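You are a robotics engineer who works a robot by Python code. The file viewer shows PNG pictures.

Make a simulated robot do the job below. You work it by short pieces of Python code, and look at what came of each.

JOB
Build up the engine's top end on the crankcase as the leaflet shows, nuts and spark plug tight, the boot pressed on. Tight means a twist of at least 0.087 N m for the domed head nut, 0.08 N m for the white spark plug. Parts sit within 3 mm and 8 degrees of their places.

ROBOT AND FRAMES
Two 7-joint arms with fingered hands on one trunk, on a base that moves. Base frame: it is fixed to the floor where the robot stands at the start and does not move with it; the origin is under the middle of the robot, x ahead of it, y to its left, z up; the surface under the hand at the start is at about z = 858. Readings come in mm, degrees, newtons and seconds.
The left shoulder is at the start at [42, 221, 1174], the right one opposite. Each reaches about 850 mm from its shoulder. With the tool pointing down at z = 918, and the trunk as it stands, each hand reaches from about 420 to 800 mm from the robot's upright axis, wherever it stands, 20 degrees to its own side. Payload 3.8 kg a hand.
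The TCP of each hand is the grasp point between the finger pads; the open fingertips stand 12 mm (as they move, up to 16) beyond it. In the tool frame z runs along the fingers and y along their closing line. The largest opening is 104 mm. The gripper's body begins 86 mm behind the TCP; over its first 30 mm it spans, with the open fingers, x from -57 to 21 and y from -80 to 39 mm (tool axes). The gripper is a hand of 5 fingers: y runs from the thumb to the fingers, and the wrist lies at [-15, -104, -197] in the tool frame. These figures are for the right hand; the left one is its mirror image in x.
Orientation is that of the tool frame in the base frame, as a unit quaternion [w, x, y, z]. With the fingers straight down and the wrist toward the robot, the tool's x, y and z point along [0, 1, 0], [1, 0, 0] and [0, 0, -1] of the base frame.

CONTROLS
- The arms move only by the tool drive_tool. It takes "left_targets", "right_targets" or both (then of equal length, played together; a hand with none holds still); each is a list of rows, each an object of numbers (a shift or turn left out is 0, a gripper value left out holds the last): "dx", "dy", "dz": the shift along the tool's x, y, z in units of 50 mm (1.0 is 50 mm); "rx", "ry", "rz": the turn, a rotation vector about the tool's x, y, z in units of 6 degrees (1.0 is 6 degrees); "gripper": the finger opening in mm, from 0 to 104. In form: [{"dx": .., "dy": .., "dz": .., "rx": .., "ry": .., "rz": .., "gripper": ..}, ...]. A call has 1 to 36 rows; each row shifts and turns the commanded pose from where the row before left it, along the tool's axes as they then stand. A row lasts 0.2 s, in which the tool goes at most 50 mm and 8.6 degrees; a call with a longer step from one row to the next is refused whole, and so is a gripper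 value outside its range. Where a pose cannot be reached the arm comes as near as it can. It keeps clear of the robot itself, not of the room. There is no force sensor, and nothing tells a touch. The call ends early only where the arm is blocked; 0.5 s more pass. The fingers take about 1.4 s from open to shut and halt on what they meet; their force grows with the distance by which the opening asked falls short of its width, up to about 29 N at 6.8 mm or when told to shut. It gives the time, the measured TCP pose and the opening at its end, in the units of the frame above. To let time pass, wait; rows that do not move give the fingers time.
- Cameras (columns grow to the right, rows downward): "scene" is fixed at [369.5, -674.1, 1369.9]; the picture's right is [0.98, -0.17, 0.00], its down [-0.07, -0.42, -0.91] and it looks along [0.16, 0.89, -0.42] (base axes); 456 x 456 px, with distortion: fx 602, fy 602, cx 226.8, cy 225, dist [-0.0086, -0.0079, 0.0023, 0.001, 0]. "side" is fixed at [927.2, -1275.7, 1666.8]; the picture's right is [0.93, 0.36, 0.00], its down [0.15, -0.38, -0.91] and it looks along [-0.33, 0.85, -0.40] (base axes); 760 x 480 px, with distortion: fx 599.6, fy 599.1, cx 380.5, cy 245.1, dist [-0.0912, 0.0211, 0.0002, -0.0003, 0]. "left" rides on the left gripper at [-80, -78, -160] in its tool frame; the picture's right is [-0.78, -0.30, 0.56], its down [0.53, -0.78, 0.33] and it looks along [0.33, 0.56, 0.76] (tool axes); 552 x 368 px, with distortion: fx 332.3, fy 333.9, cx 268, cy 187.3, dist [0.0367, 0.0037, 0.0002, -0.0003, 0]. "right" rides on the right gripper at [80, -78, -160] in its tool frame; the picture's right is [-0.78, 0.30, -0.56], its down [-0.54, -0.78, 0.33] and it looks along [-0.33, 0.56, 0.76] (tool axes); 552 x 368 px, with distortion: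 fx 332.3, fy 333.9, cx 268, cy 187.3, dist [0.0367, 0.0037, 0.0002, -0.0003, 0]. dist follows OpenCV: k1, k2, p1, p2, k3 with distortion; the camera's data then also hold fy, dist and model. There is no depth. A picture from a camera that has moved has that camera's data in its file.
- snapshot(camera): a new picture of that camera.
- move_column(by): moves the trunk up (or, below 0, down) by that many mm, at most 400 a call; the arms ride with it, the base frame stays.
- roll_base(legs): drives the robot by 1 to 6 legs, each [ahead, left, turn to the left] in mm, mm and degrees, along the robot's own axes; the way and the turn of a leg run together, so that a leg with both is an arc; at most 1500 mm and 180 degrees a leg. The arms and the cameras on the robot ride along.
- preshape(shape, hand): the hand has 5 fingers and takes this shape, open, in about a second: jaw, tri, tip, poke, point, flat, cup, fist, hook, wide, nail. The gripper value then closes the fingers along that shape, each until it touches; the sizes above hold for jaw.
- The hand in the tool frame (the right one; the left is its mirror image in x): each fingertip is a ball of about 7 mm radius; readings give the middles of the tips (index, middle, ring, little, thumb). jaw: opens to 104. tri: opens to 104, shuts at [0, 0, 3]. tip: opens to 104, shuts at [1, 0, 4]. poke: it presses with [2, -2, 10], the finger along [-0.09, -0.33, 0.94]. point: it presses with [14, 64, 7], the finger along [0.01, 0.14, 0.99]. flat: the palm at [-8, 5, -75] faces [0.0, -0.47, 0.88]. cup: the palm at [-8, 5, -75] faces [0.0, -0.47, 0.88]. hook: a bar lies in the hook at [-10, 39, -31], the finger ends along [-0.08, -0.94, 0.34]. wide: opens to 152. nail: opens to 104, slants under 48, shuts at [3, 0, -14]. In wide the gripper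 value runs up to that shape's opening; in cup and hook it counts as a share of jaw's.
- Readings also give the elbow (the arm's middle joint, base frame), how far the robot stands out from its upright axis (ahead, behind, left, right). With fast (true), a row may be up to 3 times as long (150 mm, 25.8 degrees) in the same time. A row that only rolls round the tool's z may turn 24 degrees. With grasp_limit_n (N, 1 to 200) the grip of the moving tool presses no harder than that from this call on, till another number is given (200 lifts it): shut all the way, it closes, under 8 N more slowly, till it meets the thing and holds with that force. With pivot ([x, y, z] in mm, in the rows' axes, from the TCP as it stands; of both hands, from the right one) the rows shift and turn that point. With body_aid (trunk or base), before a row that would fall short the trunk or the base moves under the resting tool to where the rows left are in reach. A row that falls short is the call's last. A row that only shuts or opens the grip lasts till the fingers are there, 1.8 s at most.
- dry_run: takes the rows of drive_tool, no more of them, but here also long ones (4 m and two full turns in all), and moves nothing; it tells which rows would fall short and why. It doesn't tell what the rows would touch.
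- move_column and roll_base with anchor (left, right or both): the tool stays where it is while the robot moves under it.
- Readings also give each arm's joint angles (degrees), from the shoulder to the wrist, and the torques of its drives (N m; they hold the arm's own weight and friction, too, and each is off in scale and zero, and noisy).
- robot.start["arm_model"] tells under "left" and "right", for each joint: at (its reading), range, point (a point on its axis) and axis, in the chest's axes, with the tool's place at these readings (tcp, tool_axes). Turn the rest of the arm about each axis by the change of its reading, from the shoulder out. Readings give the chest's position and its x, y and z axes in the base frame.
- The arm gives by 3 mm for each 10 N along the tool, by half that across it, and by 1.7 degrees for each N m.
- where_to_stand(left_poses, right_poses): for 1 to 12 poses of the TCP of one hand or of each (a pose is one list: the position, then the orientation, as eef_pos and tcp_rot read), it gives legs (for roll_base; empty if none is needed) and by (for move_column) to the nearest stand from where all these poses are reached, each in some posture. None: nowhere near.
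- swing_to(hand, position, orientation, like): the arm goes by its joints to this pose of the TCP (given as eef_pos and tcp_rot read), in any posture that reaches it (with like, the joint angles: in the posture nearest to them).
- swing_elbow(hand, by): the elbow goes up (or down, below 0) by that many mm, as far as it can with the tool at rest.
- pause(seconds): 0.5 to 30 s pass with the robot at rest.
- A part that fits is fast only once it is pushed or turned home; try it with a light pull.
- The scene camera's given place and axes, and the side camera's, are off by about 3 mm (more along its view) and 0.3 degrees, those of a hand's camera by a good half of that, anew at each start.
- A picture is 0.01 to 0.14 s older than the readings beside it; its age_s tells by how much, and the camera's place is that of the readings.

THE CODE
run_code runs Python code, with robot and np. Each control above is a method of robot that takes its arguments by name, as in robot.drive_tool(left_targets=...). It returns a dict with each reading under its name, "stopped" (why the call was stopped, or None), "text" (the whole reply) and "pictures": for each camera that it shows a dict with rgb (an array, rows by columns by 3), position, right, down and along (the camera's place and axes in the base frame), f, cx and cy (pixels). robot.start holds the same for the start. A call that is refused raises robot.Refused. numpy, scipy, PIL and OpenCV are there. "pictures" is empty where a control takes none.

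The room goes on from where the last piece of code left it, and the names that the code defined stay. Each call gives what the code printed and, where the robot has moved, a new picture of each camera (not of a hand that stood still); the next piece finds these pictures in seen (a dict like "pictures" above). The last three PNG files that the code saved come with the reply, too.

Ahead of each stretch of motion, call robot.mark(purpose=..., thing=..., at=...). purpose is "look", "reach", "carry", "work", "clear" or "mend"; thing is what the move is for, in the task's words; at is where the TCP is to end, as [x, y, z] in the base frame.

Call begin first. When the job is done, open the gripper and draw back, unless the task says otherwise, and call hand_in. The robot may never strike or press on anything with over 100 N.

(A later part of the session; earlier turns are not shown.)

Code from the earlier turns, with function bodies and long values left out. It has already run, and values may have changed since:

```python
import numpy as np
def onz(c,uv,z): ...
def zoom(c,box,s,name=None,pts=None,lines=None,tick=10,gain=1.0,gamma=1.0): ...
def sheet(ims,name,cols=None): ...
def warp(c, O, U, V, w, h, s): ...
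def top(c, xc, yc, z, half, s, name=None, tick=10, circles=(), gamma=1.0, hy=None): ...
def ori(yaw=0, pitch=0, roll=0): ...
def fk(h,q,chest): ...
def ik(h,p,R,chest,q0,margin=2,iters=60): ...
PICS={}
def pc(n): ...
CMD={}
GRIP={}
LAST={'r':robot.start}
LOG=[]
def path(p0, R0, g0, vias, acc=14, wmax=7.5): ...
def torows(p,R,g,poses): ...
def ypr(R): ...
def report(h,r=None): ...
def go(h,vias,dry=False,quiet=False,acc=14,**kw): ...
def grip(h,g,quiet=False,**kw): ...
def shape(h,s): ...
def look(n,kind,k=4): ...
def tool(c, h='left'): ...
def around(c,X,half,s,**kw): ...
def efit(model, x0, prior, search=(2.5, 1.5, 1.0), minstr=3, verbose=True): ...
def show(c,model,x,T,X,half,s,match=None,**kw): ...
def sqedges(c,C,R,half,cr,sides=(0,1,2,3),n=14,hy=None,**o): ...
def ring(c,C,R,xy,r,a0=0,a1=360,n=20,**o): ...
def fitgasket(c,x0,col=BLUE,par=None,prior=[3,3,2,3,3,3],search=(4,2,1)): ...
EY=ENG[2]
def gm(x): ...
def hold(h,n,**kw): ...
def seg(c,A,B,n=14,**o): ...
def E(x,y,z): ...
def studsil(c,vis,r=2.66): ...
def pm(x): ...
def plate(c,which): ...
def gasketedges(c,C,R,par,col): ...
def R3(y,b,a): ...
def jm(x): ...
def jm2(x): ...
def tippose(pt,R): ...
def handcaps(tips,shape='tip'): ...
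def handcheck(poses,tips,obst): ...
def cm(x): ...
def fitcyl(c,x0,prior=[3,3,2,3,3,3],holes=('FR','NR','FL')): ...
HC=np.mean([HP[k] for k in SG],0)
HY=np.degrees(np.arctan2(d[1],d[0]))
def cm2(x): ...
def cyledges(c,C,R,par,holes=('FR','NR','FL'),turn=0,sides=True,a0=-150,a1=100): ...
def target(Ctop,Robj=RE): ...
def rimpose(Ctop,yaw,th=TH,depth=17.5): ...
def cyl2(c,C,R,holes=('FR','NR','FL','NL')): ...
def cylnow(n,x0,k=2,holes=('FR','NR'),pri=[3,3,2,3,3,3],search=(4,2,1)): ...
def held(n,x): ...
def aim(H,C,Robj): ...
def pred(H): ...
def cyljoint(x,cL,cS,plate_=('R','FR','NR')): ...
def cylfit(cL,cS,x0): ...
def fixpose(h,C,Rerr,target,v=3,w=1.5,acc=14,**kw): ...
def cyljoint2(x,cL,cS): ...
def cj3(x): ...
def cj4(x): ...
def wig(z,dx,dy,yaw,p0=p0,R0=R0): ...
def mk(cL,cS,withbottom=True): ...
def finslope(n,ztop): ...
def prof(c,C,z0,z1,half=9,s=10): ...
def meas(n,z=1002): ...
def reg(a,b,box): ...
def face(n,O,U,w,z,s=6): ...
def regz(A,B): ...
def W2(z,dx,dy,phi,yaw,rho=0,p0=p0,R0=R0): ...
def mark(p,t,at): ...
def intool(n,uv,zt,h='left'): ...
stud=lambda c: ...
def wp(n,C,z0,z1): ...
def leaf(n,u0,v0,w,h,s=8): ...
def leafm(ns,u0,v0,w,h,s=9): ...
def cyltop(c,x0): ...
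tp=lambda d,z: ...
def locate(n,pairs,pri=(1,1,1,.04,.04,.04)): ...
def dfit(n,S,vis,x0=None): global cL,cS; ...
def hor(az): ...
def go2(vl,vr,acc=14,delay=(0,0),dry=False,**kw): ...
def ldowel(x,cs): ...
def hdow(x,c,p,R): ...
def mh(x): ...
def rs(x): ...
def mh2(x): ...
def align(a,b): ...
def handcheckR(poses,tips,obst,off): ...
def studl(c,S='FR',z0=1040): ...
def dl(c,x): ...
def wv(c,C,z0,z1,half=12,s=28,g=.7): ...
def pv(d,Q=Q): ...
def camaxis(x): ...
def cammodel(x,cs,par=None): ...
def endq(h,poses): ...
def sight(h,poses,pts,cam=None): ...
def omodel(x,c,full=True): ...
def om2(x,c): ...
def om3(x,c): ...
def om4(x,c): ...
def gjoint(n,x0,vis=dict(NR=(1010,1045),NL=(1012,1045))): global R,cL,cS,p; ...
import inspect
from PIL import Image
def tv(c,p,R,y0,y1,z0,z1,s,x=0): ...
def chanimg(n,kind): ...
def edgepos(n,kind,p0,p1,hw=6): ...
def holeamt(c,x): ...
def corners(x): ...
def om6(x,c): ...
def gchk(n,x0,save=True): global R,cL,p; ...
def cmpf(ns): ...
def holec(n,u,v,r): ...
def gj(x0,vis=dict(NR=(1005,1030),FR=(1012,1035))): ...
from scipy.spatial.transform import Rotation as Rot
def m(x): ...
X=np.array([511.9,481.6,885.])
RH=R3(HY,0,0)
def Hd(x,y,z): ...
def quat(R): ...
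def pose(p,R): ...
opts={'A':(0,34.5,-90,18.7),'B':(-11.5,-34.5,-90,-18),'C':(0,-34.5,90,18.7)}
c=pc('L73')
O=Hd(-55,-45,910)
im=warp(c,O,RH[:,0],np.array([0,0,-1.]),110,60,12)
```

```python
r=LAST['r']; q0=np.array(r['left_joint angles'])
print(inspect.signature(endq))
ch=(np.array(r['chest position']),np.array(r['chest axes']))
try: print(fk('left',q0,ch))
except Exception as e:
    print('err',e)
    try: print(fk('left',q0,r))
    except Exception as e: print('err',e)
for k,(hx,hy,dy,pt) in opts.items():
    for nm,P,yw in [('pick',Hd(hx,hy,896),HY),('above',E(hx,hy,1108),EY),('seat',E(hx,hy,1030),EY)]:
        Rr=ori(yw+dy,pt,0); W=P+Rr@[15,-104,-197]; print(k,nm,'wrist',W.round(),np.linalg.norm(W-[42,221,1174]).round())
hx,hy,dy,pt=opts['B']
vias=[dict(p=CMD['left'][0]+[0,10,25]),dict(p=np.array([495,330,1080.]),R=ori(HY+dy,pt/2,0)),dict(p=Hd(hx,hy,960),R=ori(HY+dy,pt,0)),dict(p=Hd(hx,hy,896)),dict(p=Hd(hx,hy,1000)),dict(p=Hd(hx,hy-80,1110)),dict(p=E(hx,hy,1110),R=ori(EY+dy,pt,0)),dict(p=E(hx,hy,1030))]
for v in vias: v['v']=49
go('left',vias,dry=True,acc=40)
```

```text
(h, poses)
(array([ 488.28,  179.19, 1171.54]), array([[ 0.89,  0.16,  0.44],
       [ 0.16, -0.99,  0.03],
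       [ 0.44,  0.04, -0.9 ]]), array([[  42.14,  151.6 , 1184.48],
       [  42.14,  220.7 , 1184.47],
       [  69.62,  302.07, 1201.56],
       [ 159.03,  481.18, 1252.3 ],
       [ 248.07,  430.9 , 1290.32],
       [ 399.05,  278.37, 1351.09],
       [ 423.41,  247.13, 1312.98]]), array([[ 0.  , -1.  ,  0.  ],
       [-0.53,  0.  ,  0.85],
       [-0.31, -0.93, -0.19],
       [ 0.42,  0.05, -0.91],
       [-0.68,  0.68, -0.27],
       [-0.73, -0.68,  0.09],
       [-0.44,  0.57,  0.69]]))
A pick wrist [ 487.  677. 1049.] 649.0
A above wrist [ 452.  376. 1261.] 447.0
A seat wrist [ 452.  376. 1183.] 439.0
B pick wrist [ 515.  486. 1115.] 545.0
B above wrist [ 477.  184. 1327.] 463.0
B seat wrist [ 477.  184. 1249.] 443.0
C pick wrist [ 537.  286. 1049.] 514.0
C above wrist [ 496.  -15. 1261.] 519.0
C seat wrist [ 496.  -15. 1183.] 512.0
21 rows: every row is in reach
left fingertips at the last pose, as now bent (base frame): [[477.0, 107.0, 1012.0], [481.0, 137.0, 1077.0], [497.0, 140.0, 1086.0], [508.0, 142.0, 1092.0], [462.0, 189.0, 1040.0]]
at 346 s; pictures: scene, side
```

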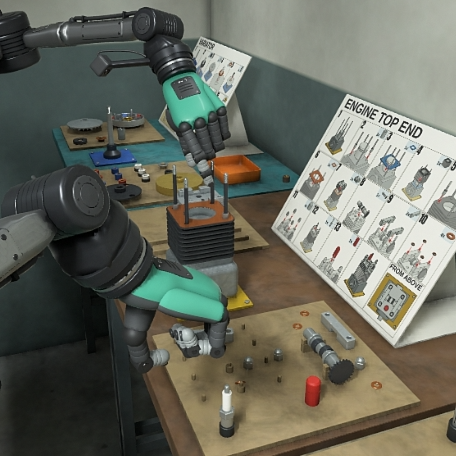

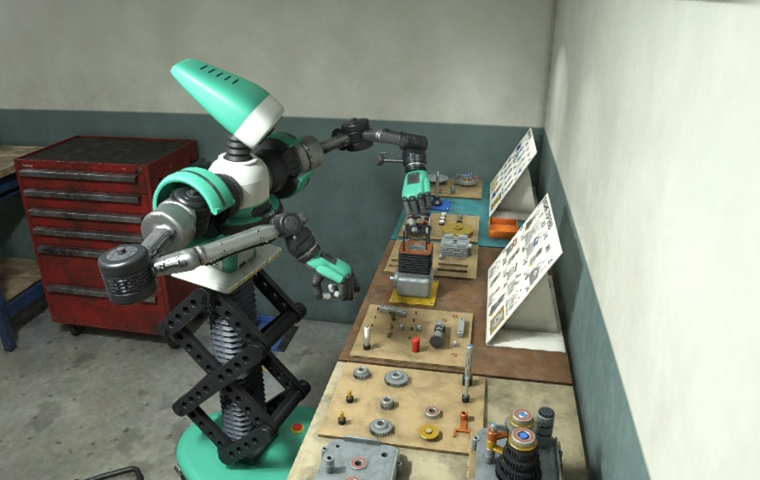

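```python
hx,hy,dy,pt=opts['C']
def planC(sgn):
    v=[dict(p=CMD['left'][0]+[0,10,25]),dict(p=np.array([490,260,1100.]),R=ori(-20,0,0)),dict(p=np.array([505,350,1080.]),R=ori(40,8,0)),dict(p=Hd(hx,hy,1000),R=ori(HY+dy,pt,0)),dict(p=Hd(hx,hy,896)),dict(p=Hd(hx,hy,1000)),dict(p=Hd(hx,hy-80,1110)),dict(p=E(hx,hy,1110),R=ori(EY+dy,pt,0)),dict(p=E(hx,hy,1030))]
    for q in v: q['v']=49
    return v
vias=planC(1)
ps=path(*CMD['left'],GRIP['left'],vias,acc=40,wmax=8.4); print(len(ps))
def dryps(h,ps,step=1):
    rows=torows(*CMD[h],GRIP[h],ps[step-1::step]); return robot.dry_run(**{h+'_targets':rows})['text']
print(dryps('left',ps,2))
try: print(endq('left',ps))
except Exception as e: print(e)
```

```text
37
every row is in reach
left fingertips at the last pose, as now bent (base frame): [[473.0, 190.0, 1071.0], [476.0, 128.0, 1106.0], [461.0, 119.0, 1112.0], [451.0, 114.0, 1118.0], [489.0, 108.0, 1043.0]]
(array([[ 117.6 ,   69.06,  -96.31,  110.49,  116.34,  -63.05,  -43.7 ],
       [ 118.85,   70.66,  -97.16,  111.6 ,  113.1 ,  -62.  ,  -35.08],
       [ 120.07,   72.05,  -98.01,  112.63,  109.49,  -61.39,  -26.06],
       [ 121.24,   73.18,  -98.78,  113.5 ,  105.7 ,  -61.35,  -16.88],
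       [ 122.34,   74.04,  -99.46,  114.17,  101.89,  -61.89,   -7.64],
       [ 123.34,   74.63, -100.04,  114.62,   98.18,  -63.02,    1.52],
       [ 124.25,   74.95, -100.54,  114.83,   94.72,  -64.68,   10.49],
       [ 125.06,   75.07, -100.99,  114.87,   91.46,  -66.74,   19.23],
       [ 125.73,   75.85, -101.68,  116.25,   86.34,  -68.4 ,   28.32],
       [ 126.17,   76.68, -102.47,  118.12,   80.29,  -70.34,   37.58],
       [ 126.37,   77.  , -103.22,  119.54,   74.7 ,  -73.  ,   46.58],
       [ 126.37,   76.8 , -103.96,  120.44,   69.7 ,  -76.26,   55.23],
       [ 126.2 ,   76.12, -104.71,  120.78,   65.39,  -79.99,   63.5 ],
       [ 125.87,   75.01, -105.47,  120.54,   61.83,  -84.05,   71.38],
       [ 125.4 ,   73.52, -106.23,  119.69,   59.04,  -88.27,   78.87],
       [ 124.52,   71.53, -107.29,  118.26,   56.58,  -92.63,   86.09],
       [ 123.11,   68.99, -108.69,  116.1 ,   54.46,  -97.01,   93.04],
       [ 121.47,   66.2 , -109.96,  113.09,   53.25, -101.15,   99.63],
       [ 119.62,   63.27, -111.03,  109.23,   52.89, -104.96,  105.85],
       [ 117.55,   60.26, -111.84,  104.56,   53.25, -108.37,  111.68],
       [ 115.26,   57.21, -112.38,   99.06,   54.19, -111.34,  117.07],
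       [ 112.78,   54.11, -112.69,   92.72,   55.56, -113.86,  121.97],
       [ 112.53,   50.4 , -116.68,   86.15,   59.34, -113.99,  127.27],
       [ 107.91,   48.84, -117.48,   83.33,   59.45, -111.38,  131.15],
       [ 103.1 ,   47.22, -118.39,   80.96,   59.03, -107.62,  134.23],
       [ 104.99,   47.97, -118.07,   82.09,   59.2 , -109.1 ,  133.14],
       [ 110.19,   49.31, -117.07,   84.04,   59.72, -113.12,  129.55],
       [ 119.7 ,   45.66, -124.05,   84.18,   66.91, -113.85,  129.17],
       [ 127.54,   39.01, -130.41,   82.54,   75.66, -113.83,  129.34],
       [ 133.22,   32.1 , -134.75,   79.83,   83.46, -113.91,  128.48],
       [ 136.52,   25.81, -137.49,   80.6 ,   91.37, -113.96,  131.71],
       [ 138.32,   19.64, -138.5 ,   82.18,   98.95, -114.  ,  136.49],
       [ 139.59,   13.04, -138.74,   82.28,  106.14, -114.  ,  140.35],
       [ 140.58,    5.97, -138.77,   80.91,  113.12, -114.  ,  143.2 ],
       [ 140.2 ,    0.11, -138.31,   79.  ,  118.13, -114.  ,  145.85],
       [ 136.35,   -1.28, -139.  ,   80.02,  118.34, -110.9 ,  149.97],
       [ 133.27,   -1.96, -140.02,   80.47,  117.86, -108.34,  152.41]]), (array([ 480.71,  146.45, 1030.  ]), array([[-0.98, -0.18, -0.06],
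       [-0.19,  0.93,  0.31],
       [-0.  ,  0.32, -0.95]]), array([[  42.18,  151.6 , 1175.72],
       [  42.18,  220.7 , 1175.73],
       [ 112.11,  217.71, 1228.36],
       [ 288.47,  191.76, 1332.64],
       [ 369.37,  126.83, 1298.86],
       [ 496.32,  -15.63, 1183.35],
       [ 487.8 ,   28.98, 1152.39]]), array([[ 0.  , -1.  , -0.  ],
       [-0.6 , -0.  ,  0.8 ],
       [-0.8 ,  0.03, -0.6 ],
       [ 0.41,  0.77, -0.5 ],
       [-0.57,  0.64,  0.52],
       [-0.82, -0.42, -0.38],
       [ 0.15, -0.81,  0.56]])), np.float64(0.008017274652573441))
at 346 s; pictures: scene, side
```

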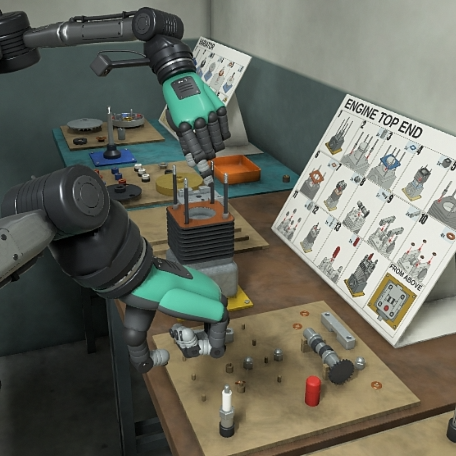

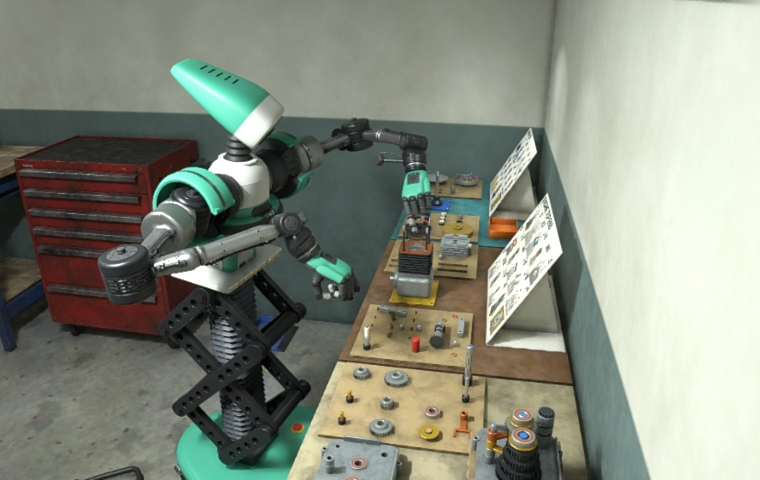

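```python
cD=pc('D103')
for uv in [(390,240),(365,300),(340,360),(310,435)]: print(onz(cD,uv,850))
zoom(cD,(150,200,450,480),4,gamma=.7,tick=20).save('a.png')
for uv in [(172,450),(200,400),(250,405),(300,415)]: print('base',onz(cD,uv,200),onz(cD,uv,100))
c=pc('L0'); Image.fromarray(np.clip(255*(np.clip(c['rgb'],0,255)/255)**.7,0,255).astype('uint8')).resize((1104,736)).save('b.png')
c=pc('L48'); Image.fromarray(np.clip(255*(np.clip(c['rgb'],0,255)/255)**.7,0,255).astype('uint8')).resize((1104,736)).save('c.png')
```

```text
[277.73 508.81 850.  ]
[359.69  84.57 850.  ]
[ 415.97 -206.47  850.  ]
[ 468.21 -463.58  850.  ]
base [-306.88  -66.93  200.  ] [-391.17   15.39  100.  ]
base [-383.01  198.32  200.  ] [-472.49  298.73  100.  ]
base [-187.14  245.7   200.  ] [-263.27  349.33  100.  ]
base [ 17.06 265.09 200.  ] [-45.14 370.05 100.  ]
at 346 s; pictures: a.png, b.png, c.png
```

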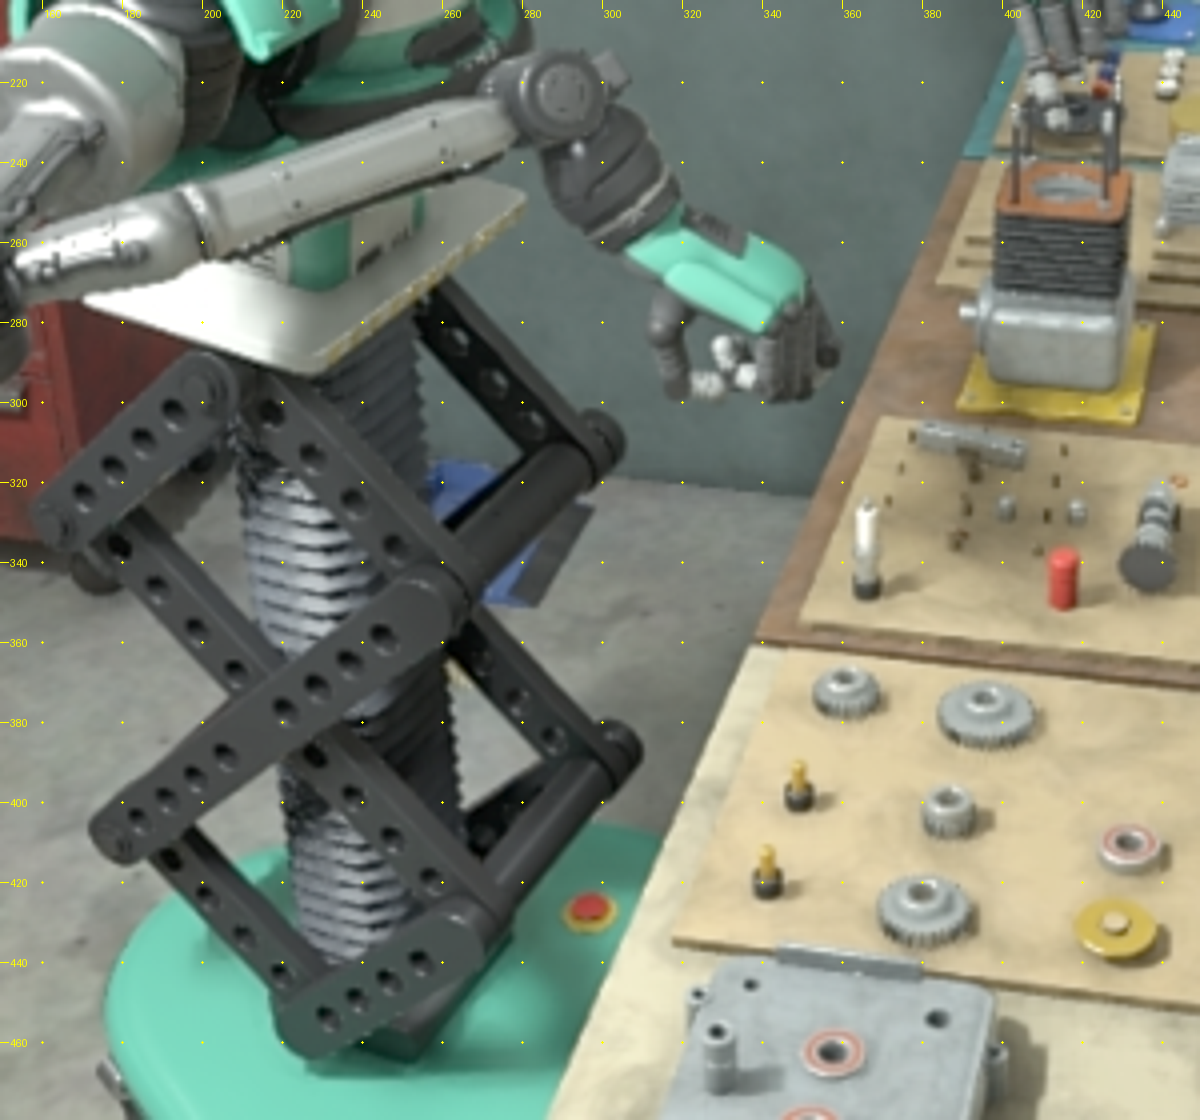

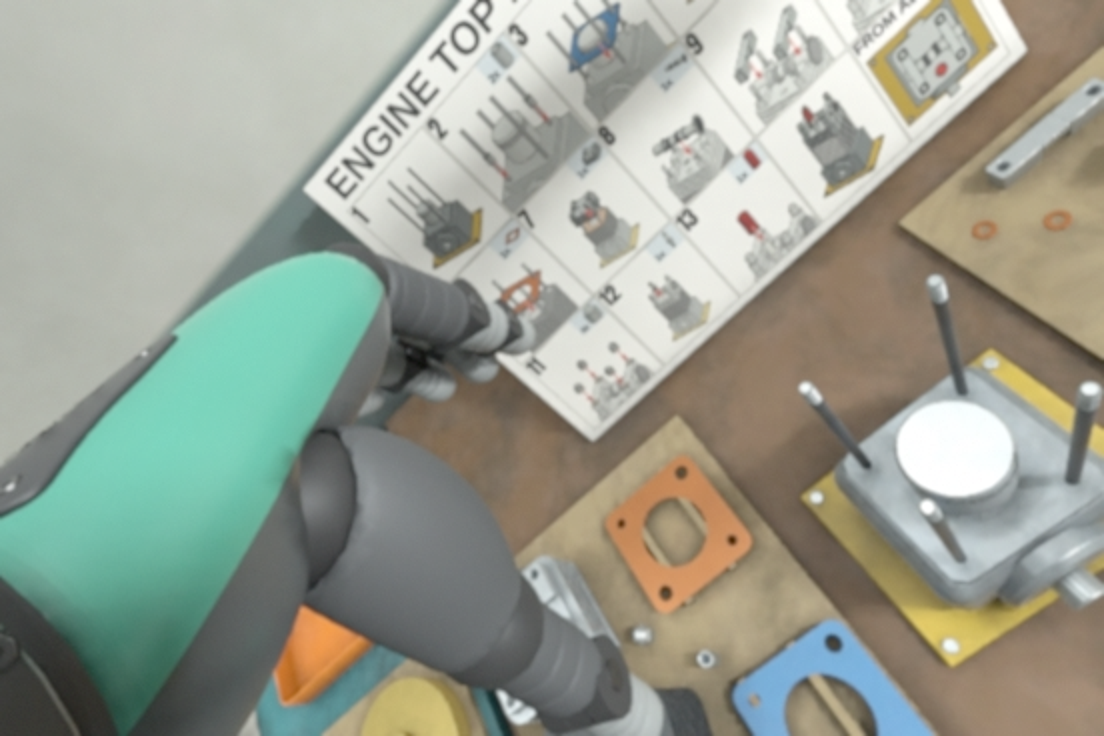

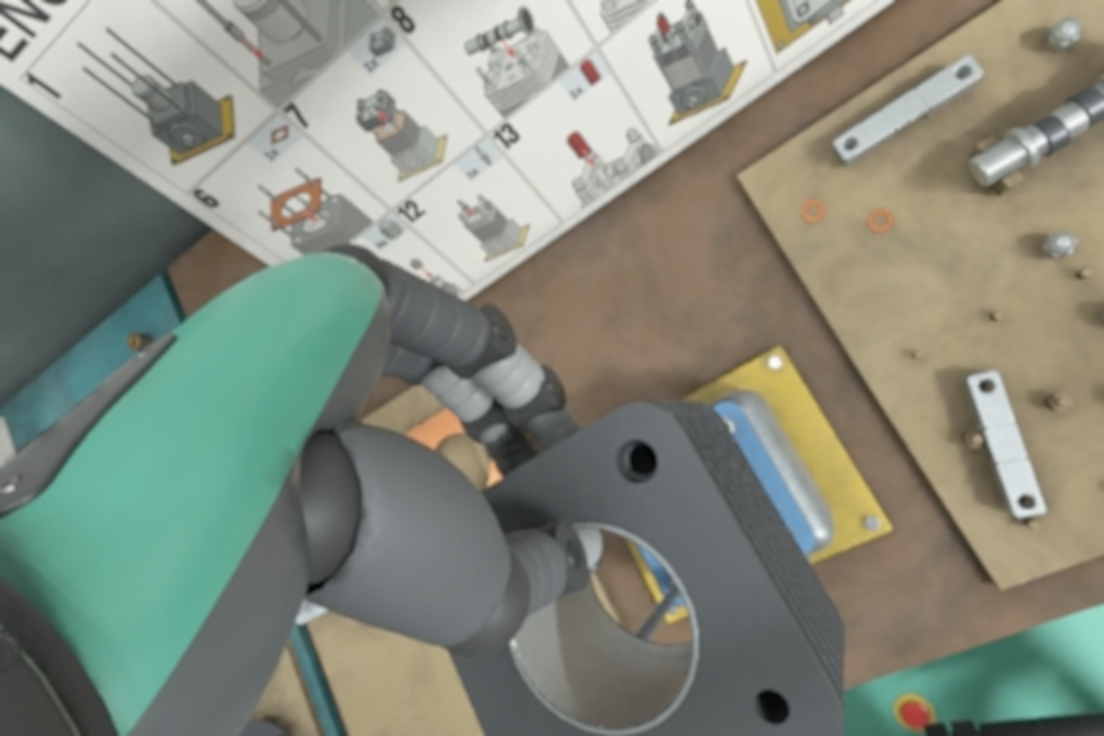

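```python
mark('clear','orange head gasket',[477,200,1100])
go('left',[dict(p=CMD['left'][0]+[0,2,22],v=20),dict(p=np.array([480,215,1102.]),R=ori(HY-90,8,0),g=60,v=25)])
mark('reach','head',Hd(0,34.5,897))
b0=np.array(LAST['r']['robot x, y, heading']); e0={h:np.array(LAST['r'][h+'_eef_pos']) for h in CMD}
r=robot.roll_base(legs=[[0,110,0]]); LAST['r']=r
b1=np.array(r['robot x, y, heading']); print(b0,b1,r['stopped'])
for h in CMD: print(h,np.array(r[h+'_eef_pos'])-e0[h]); report(h)
```

```text
left t 347.3 cmd [ 480.  215. 1102.] read-cmd [1.2 2.  2.3] rot [-0.29 -0.14  0.03] ypr [-78.38  -8.31   0.08] w 60.4 stop None
   q [115.6, 67.6, -95.8, 96.3, 133.2, -71.3, -51.7] tq [11.42, -1.43, 6.17, -0.47, 0.57, 0.46, -0.03] chest [3.3, 0.3, 1178.3]
   tips [[0.3, 36.6, -4.4], [8.9, -4.2, -46.7], [25.2, -7.8, -55.6], [36.3, -9.1, -62.1], [-1.2, -37.5, -5.3]]
[-1.4  1.1  0. ] [ -0.7 109.   -0.3] None
left [  0.5 103.3  -0.3]
left t 349.2 cmd [ 480.  215. 1102.] read-cmd [  1.7 105.3   2. ] rot [-0.18 -0.03 -0.21] ypr [-78.61  -8.18  -0.01] w 60.4 stop None
   q [115.6, 67.6, -95.8, 96.4, 133.1, -71.2, -51.6] tq [11.68, -1.3, 6.31, -0.36, 0.61, 0.47, 0.0] chest [1.6, 107.2, 1177.8]
   tips [[0.3, 36.6, -4.4], [8.9, -4.2, -46.7], [25.2, -7.8, -55.6], [36.3, -9.1, -62.1], [-1.2, -37.5, -5.3]]
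right [ -3.6 104.4  -0.5]
right t 349.2 cmd [ 405. -195.  995.] read-cmd [ -1.9 106.1  -0.5] rot [ 0.23  0.12 -0.05] ypr [19.95  0.04  0.25] w 19.1 stop None
   q [73.5, 80.7, -62.7, 139.6, -112.4, 66.9, -138.3] tq [6.57, 1.33, 5.18, -0.65, -0.35, -0.67, -0.12] chest [1.6, 107.2, 1177.8]
   tips [[3.2, 15.7, -13.7], [-7.8, -4.4, -47.1], [-25.0, -6.9, -55.1], [-36.4, -7.3, -61.7], [3.4, -17.2, -14.6]]
at 349 s; pictures: scene, right, left, side
```

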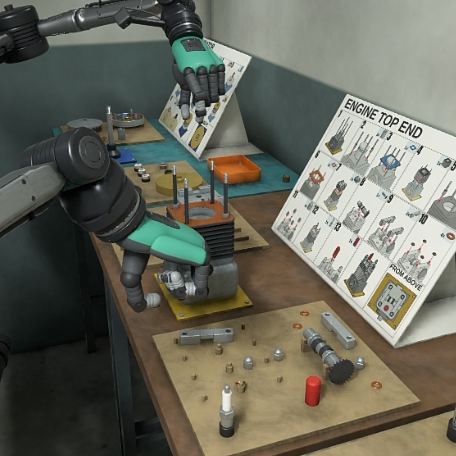

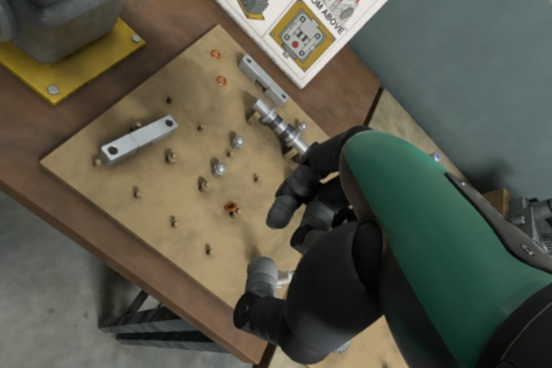

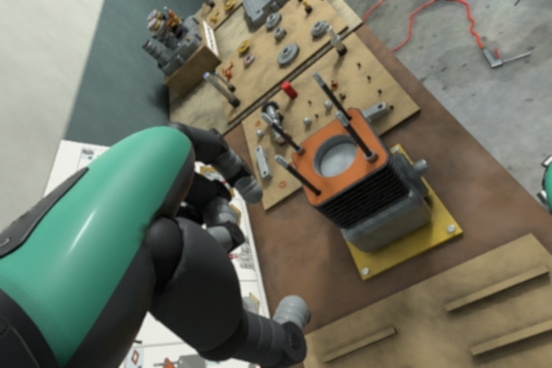

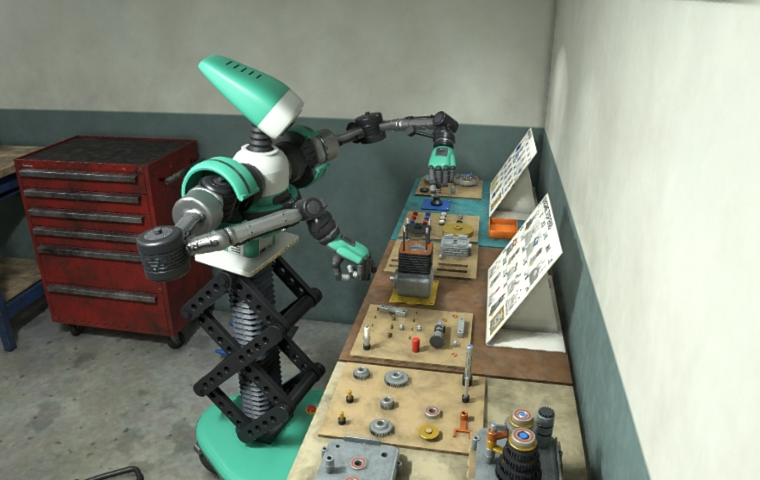

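```python
Qb=Rot.from_rotvec([0,0,np.radians(-0.25)]).as_matrix(); tb=np.array([-1.2,106.8,0])
for h in CMD: CMD[h]=(Qb@CMD[h][0]+tb,Qb@CMD[h][1])
look('R104','right',10); look('L104','left',4); look('S104','scene',12); look('D104','side',12)
shape('left','tri')
RA=ori(HY-90,20,0)
GA=Hd(0,34.9,894.0)-RA@[0,0,3.1]; print(GA)
OFFL=np.array([0.3,1.5,1.3])
vias=[dict(p=np.array([497,470,1010.]),R=ori(HY-90,17,0),g=44,v=40),dict(p=GA-OFFL+[0,0,55],R=RA,g=36,v=30),dict(p=GA-OFFL+[0,0,24],v=14)]
go('left',vias,dry=True)
go('left',vias)
cL=look('L105','left',8); p,R=tool(PICS['L105'][1])
top(cL,HC[0],HC[1],904.3,65,7,gamma=1.2).save('a.png')
```

```text
left t 350.1 cmd [ 479.73  319.7  1102.  ] read-cmd [2.17 1.5  1.5 ] rot [-0.3  -0.04  0.05] ypr [-78.6   -8.3   -0.02] w 99.5 stop None
   q [115.6, 67.6, -95.8, 96.4, 133.1, -71.2, -51.6] tq [11.65, -1.23, 6.32, -0.4, 0.72, 0.49, -0.02] chest [2.2, 107.8, 1179.1]
   tips [[-8.2, 58.0, 3.1], [9.1, 55.6, 4.8], [25.2, -7.8, -55.6], [36.3, -9.1, -62.1], [0.4, -58.5, 2.7]]
[504.71 516.83 896.91]
11 rows: every row is in reach
left fingertips at the last pose, as now bent (base frame): [[510.0, 461.0, 937.0], [526.0, 467.0, 934.0], [525.0, 547.0, 969.0], [535.0, 553.0, 976.0], [496.0, 570.0, 898.0]]
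left t 352.9 cmd [504.41 515.33 919.61] read-cmd [2.09 0.47 2.79] rot [0.09 0.01 0.28] ypr [-78.12 -19.91   0.01] w 35.2 stop None
   q [82.9, 67.4, -89.7, 55.4, 150.3, -83.4, -101.1] tq [12.46, 3.25, 5.2, 0.27, 0.9, -0.13, 0.02] chest [2.7, 106.8, 1179.1]
   tips [[-8.5, 25.4, 4.4], [9.6, 24.8, 4.5], [25.2, -7.8, -55.6], [36.3, -9.1, -62.1], [0.3, -25.4, 3.1]]
at 353 s; pictures: scene, left, side, a.png
```

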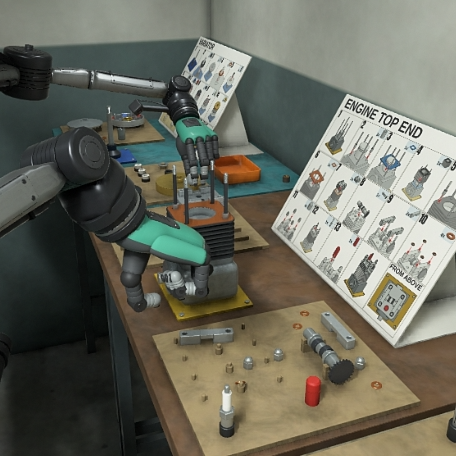

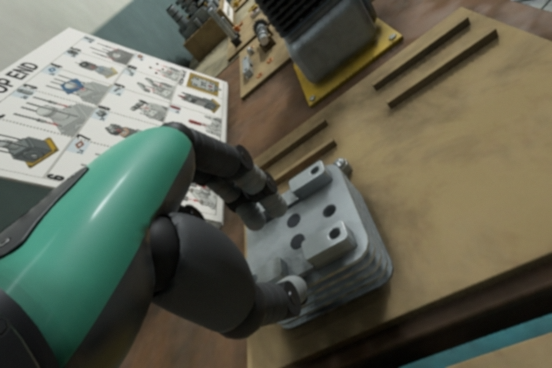

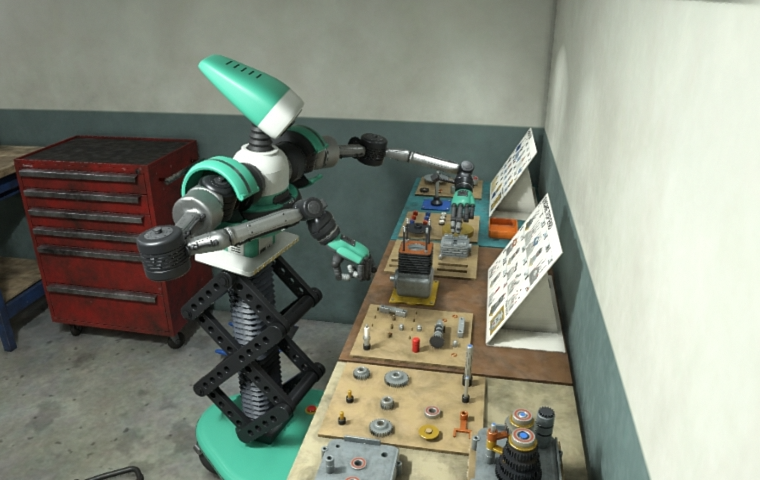

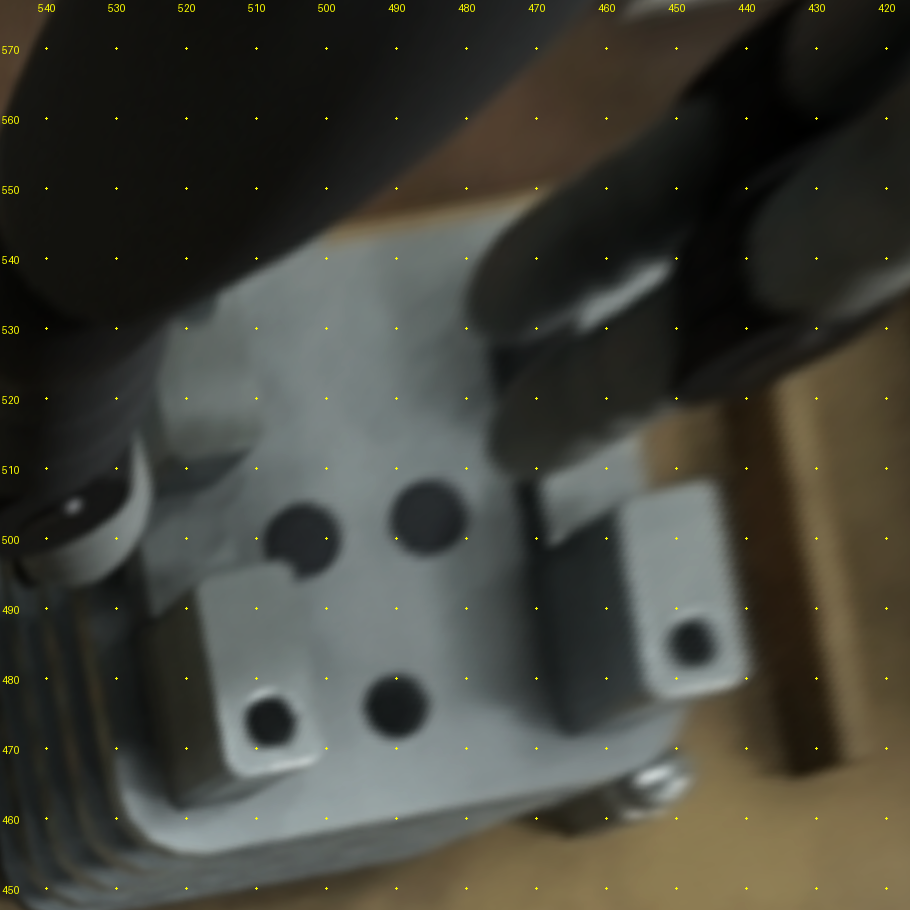

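```python
HS=np.array([3.6,4.6,5.4,12.1,-27.5,9.6,38.,24.2,38.,8.,45.])  # rhole,rplug,rvalve,deck depth,plug x,valve y,blk xo,blk yi,blk yo,blk xi,half
def hm(x,c,S=None,parts='all'):
    S=HS if S is None else S
    C=x[:3]; Rr=R3(*x[3:6]); D=C+Rr@[0,0,-S[3]]
    def ln(a,b,z=0,n=8): return (c,C+np.linspace([*a,z],[*b,z],n)@Rr.T)
    L=[ring(c,C,Rr,(-31.06,31.06),S[0]),ring(c,C,Rr,(-31.06,-31.06),S[0]),ring(c,D,Rr,(S[4],0),S[1]),ring(c,D,Rr,(0,-S[5]),S[2]),ring(c,D,Rr,(0,S[5]),S[2],-140,100)]
    L+=[ln((-34,S[8]),(-11,S[8])),ln((-34,-S[7]),(-11,-S[7])),ln((-34,-S[8]),(-11,-S[8])),ln((-S[9],-S[8]+2),(-S[9],-S[7]-2),n=5),ln((-S[10],-30),(-S[10],30),-S[3],14)]
    return L
try:
    m=lambda x:hm(x[:6],cL,x[6:])
    x,T=efit(m,[HC[0]-1,HC[1]+1,904.3,HY,0,0,*HS],[3,3,3,2,.3,.3,.5,.5,.5,1,1,1,1,1,1,1,1],search=(5,3,2,1))
    show(cL,m,x,T,x[:3]+[-10,0,0],85,6,gamma=1.0).save('a.png')
except Exception as e:
    import traceback; traceback.print_exc()
```

```text
fit [510.56 482.08 903.33  10.5   -0.5    0.05   3.45   4.81   5.87  12.01 -27.91  10.02  38.    23.19  38.36   8.41  45.09] sd [0.27 0.41 0.39 0.08 0.16 0.15 0.05 0.05 0.05 0.09 0.09 0.07 1.   0.14 0.1  0.15 0.1 ] rms 0.14
at 353 s; pictures: a.png
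```

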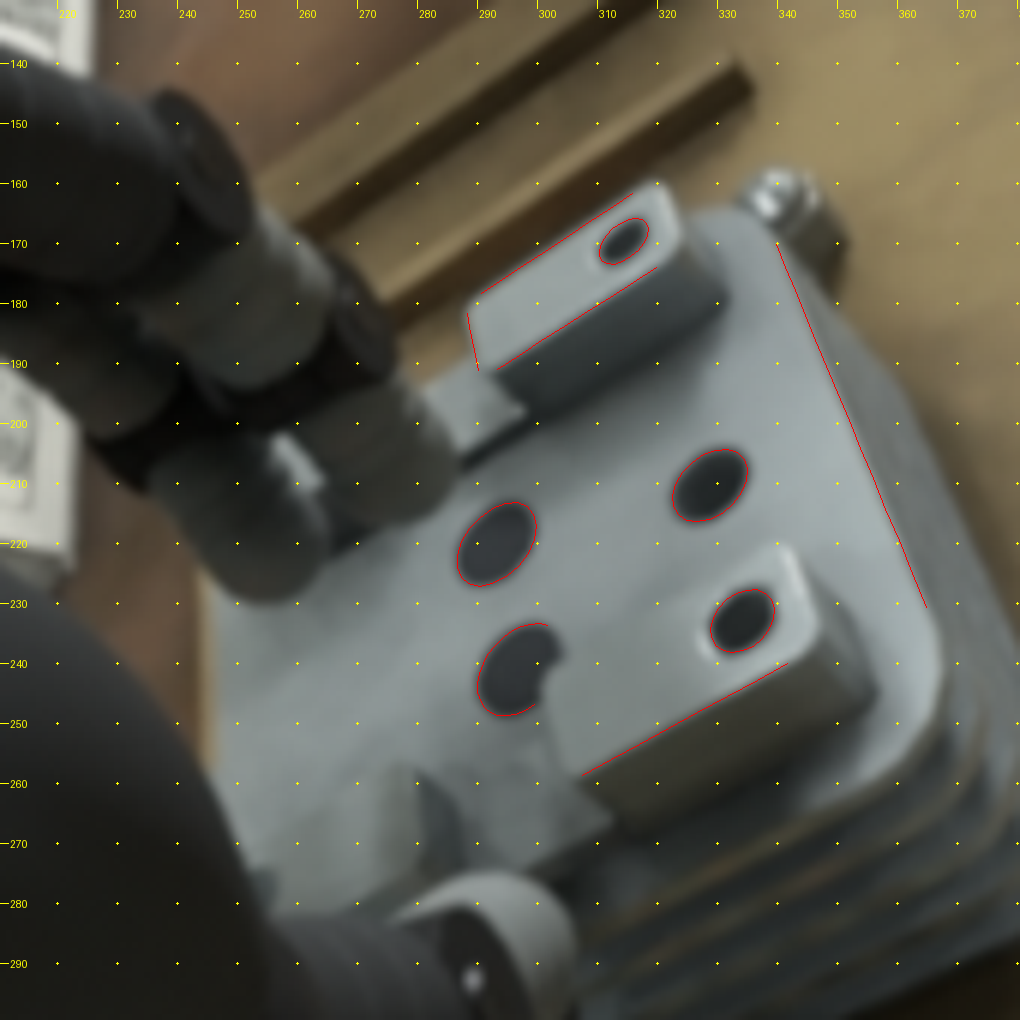

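```python
HS=x[6:].copy(); hx0=x[:6].copy(); Rh=R3(hx0[3]+.2,0,0)
want=hx0[:3]+Rh@[-0.3,35.8,-12+4.9]
Rw=ori(hx0[3]+.1-90,21,0)
print(want-p, ypr(R))
pc0,Rc0=CMD['left']; Rn=Rw@R.T@Rc0; tgt=pc0+(want-p)
go('left',[dict(p=tgt+[0,0,14],R=Rn,v=7),dict(p=tgt,v=6)],acc=6)
def hfit(n,x0,k=6,pri=[3,3,3,2,2,2],se=(4,2,1),parts=None):
    global cL,p,R
    cL=look('L'+n,'left',k); p,R=tool(PICS['L'+n][1]); m=lambda x:[q for i,q in enumerate(hm(x,cL)) if parts is None or i in parts]
    x,T=efit(m,x0,pri,search=se); Rr=R3(*x[3:6])
    print('TCP in head',Rr.T@(p-x[:3]),'hand ypr in head',np.round(ypr(Rr.T@R),2)); print('tips in head',((np.array(LAST['r']['left_fingertips'])[[0,1,4]]@R.T+p-x[:3])@Rr).round(1).tolist())
    show(cL,m,x,T,x[:3]+Rr@[-10,10,0],85,6,gamma=.8).save('a.png'); return x
x=hfit('106',hx0,parts=[0,1,2,5,6,7,8,9])
```

```text
[ -1.22   2.56 -24.15] [-78.4  -20.04   0.07]
left t 354.2 cmd [503.19 517.89 895.47] read-cmd [2.41 1.71 0.83] rot [-0.19 -0.19  0.18] ypr [-79.28 -21.18   0.1 ] w 35.2 stop None
   q [74.8, 64.1, -81.0, 49.5, 147.8, -86.2, -104.3] tq [11.68, 3.79, 4.95, 0.26, 0.95, -0.36, -0.04] chest [2.5, 106.8, 1179.2]
   tips [[-8.5, 25.4, 4.4], [9.6, 24.8, 4.5], [25.2, -7.8, -55.6], [36.3, -9.1, -62.1], [0.3, -25.4, 3.1]]
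fit [510.49 483.05 903.43  10.65  -0.37   0.15] sd [0.2  0.41 0.33 0.1  0.22 0.12] rms 0.19
TCP in head [ 0.56 36.26 -7.14] hand ypr in head [-89.85 -21.3   -0.32]
tips in head [[-7.9, 11.0, -2.0], [10.2, 11.5, -2.4], [0.8, 58.8, -19.3]]
at 354 s; pictures: scene, left, side, a.png
```

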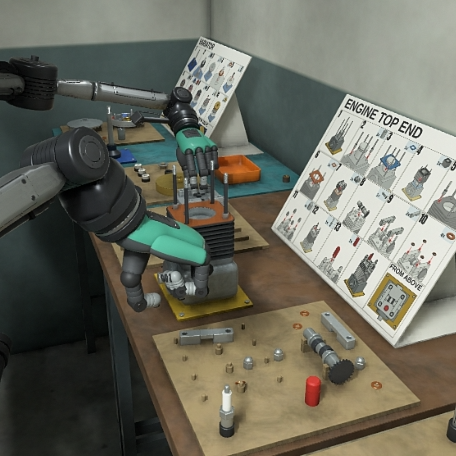

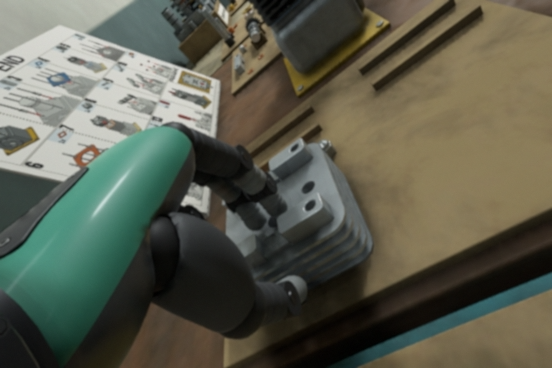

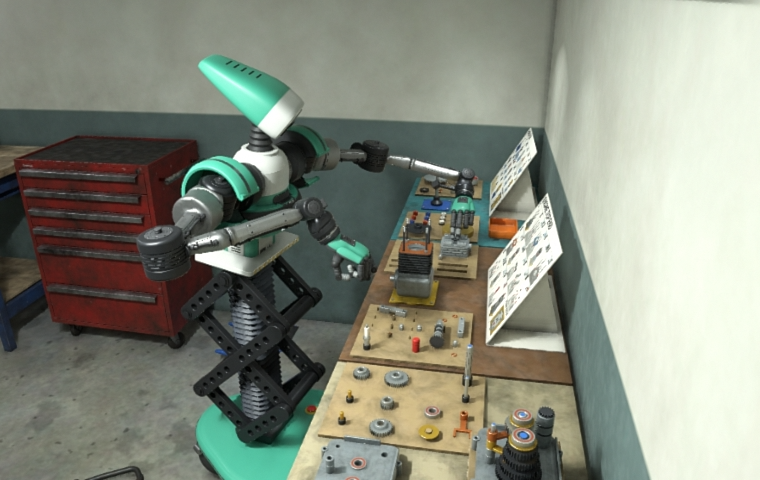

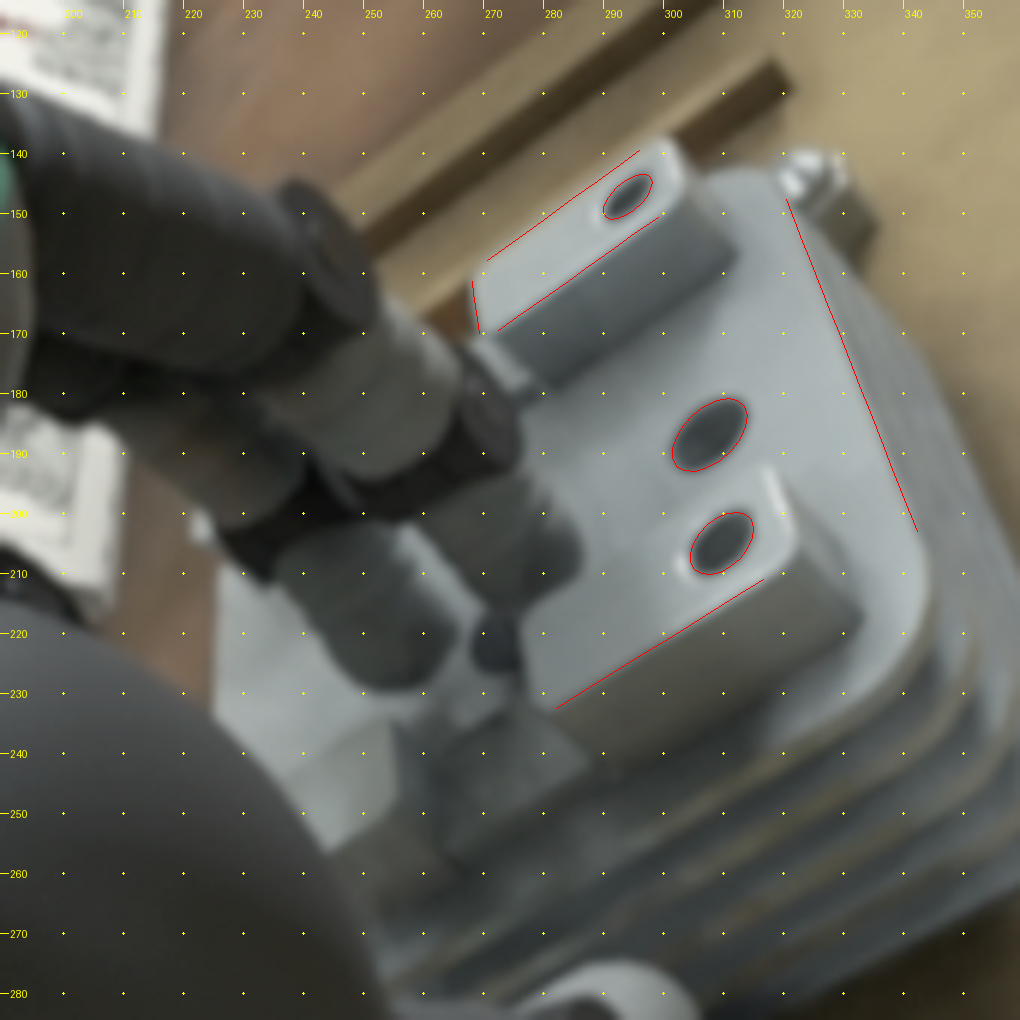

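```python
T3=np.array(LAST['r']['left_fingertips'])[[0,1,4]]
c105=pc('L105'); p5,R5=tool(PICS['L105'][1])
def ballm(z,c,p,R,angs):
    out=[]
    for i,(a0,a1) in enumerate(angs):
        X=p+R@(T3[i]+z[3*i:3*i+3]); d=X-c['position']; D=np.linalg.norm(d); d/=D; e1=c['right']-d*(c['right']@d); e1/=np.linalg.norm(e1); e2=np.cross(d,e1)
        t=np.radians(np.linspace(a0,a1,14)); out.append((c,X+z[6]*(np.cos(t)[:,None]*e1+np.sin(t)[:,None]*e2)))
    return out
m=lambda z:ballm(z,c105,p5,R5,[(-20,100),(-10,130)])
z,T=efit(m,[0,0,0,0,0,0,7],[2,1,.5,2,1,.5,.3],search=(4,2,1))
show(c105,m,z,T,p5+R5@[0,25,4],40,10,gamma=.7).save('a.png')
```

```text
fit [-0.01 -0.69  0.12 -1.15  0.51 -0.06  6.96] sd [0.27 0.36 0.5  0.28 0.37 0.49 0.16] rms 0.22
at 354 s; pictures: a.png
```

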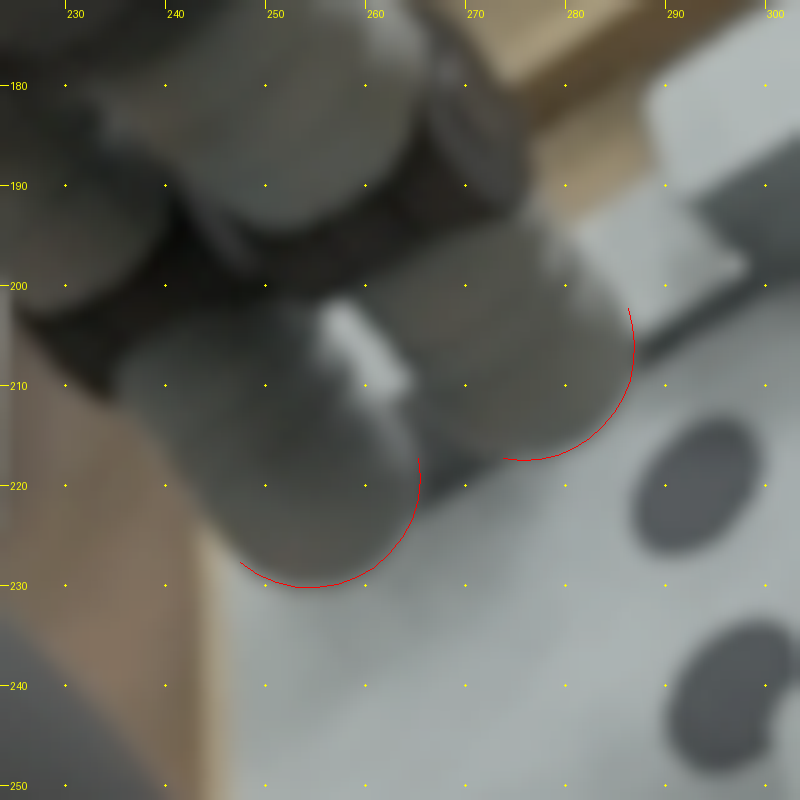

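```python
grip('left',5,grasp_limit_n=200)
hold('left',6)
x=hfit('107',x,parts=[0,1,2,5,6,7,8,9])
```

```text
left t 355.6 cmd [503.19 517.89 895.47] read-cmd [2.31 1.71 1.03] rot [-0.2  -0.08  0.16] ypr [-79.26 -21.17  -0.02] w 16.2 stop None
   q [74.8, 64.0, -81.0, 49.2, 147.9, -86.4, -104.2] tq [12.07, 3.91, 4.43, 0.18, 0.68, -0.39, -0.04] chest [2.4, 106.7, 1179.2]
   tips [[-6.5, 15.5, 4.0], [7.7, 16.8, 2.7], [25.2, -7.2, -60.4], [36.3, -7.3, -66.3], [0.0, -13.7, 2.0]]
left t 356.9 cmd [503.19 517.89 895.47] read-cmd [2.31 1.61 1.03] rot [-0.22  0.14  0.12] ypr [-79.21 -21.15  -0.26] w 15.8 stop None
   q [74.9, 63.9, -81.0, 49.2, 147.8, -86.5, -104.2] tq [11.67, 4.12, 4.71, 0.32, 0.75, -0.21, -0.09] chest [2.4, 106.7, 1179.2]
   tips [[-6.5, 15.5, 4.0], [7.7, 16.8, 2.7], [25.0, -4.5, -65.7], [36.8, -6.0, -70.3], [0.0, -13.7, 2.0]]
fit [511.7  482.6  903.74  10.59  -0.4    0.08] sd [0.2  0.42 0.34 0.1  0.23 0.12] rms 0.18
TCP in head [ 0.54 36.34 -7.08] hand ypr in head [-89.73 -21.36  -0.55]
tips in head [[-5.9, 20.4, -5.1], [8.3, 19.7, -3.5], [0.5, 48.4, -13.9]]
at 357 s; pictures: scene, left, side, a.png
```

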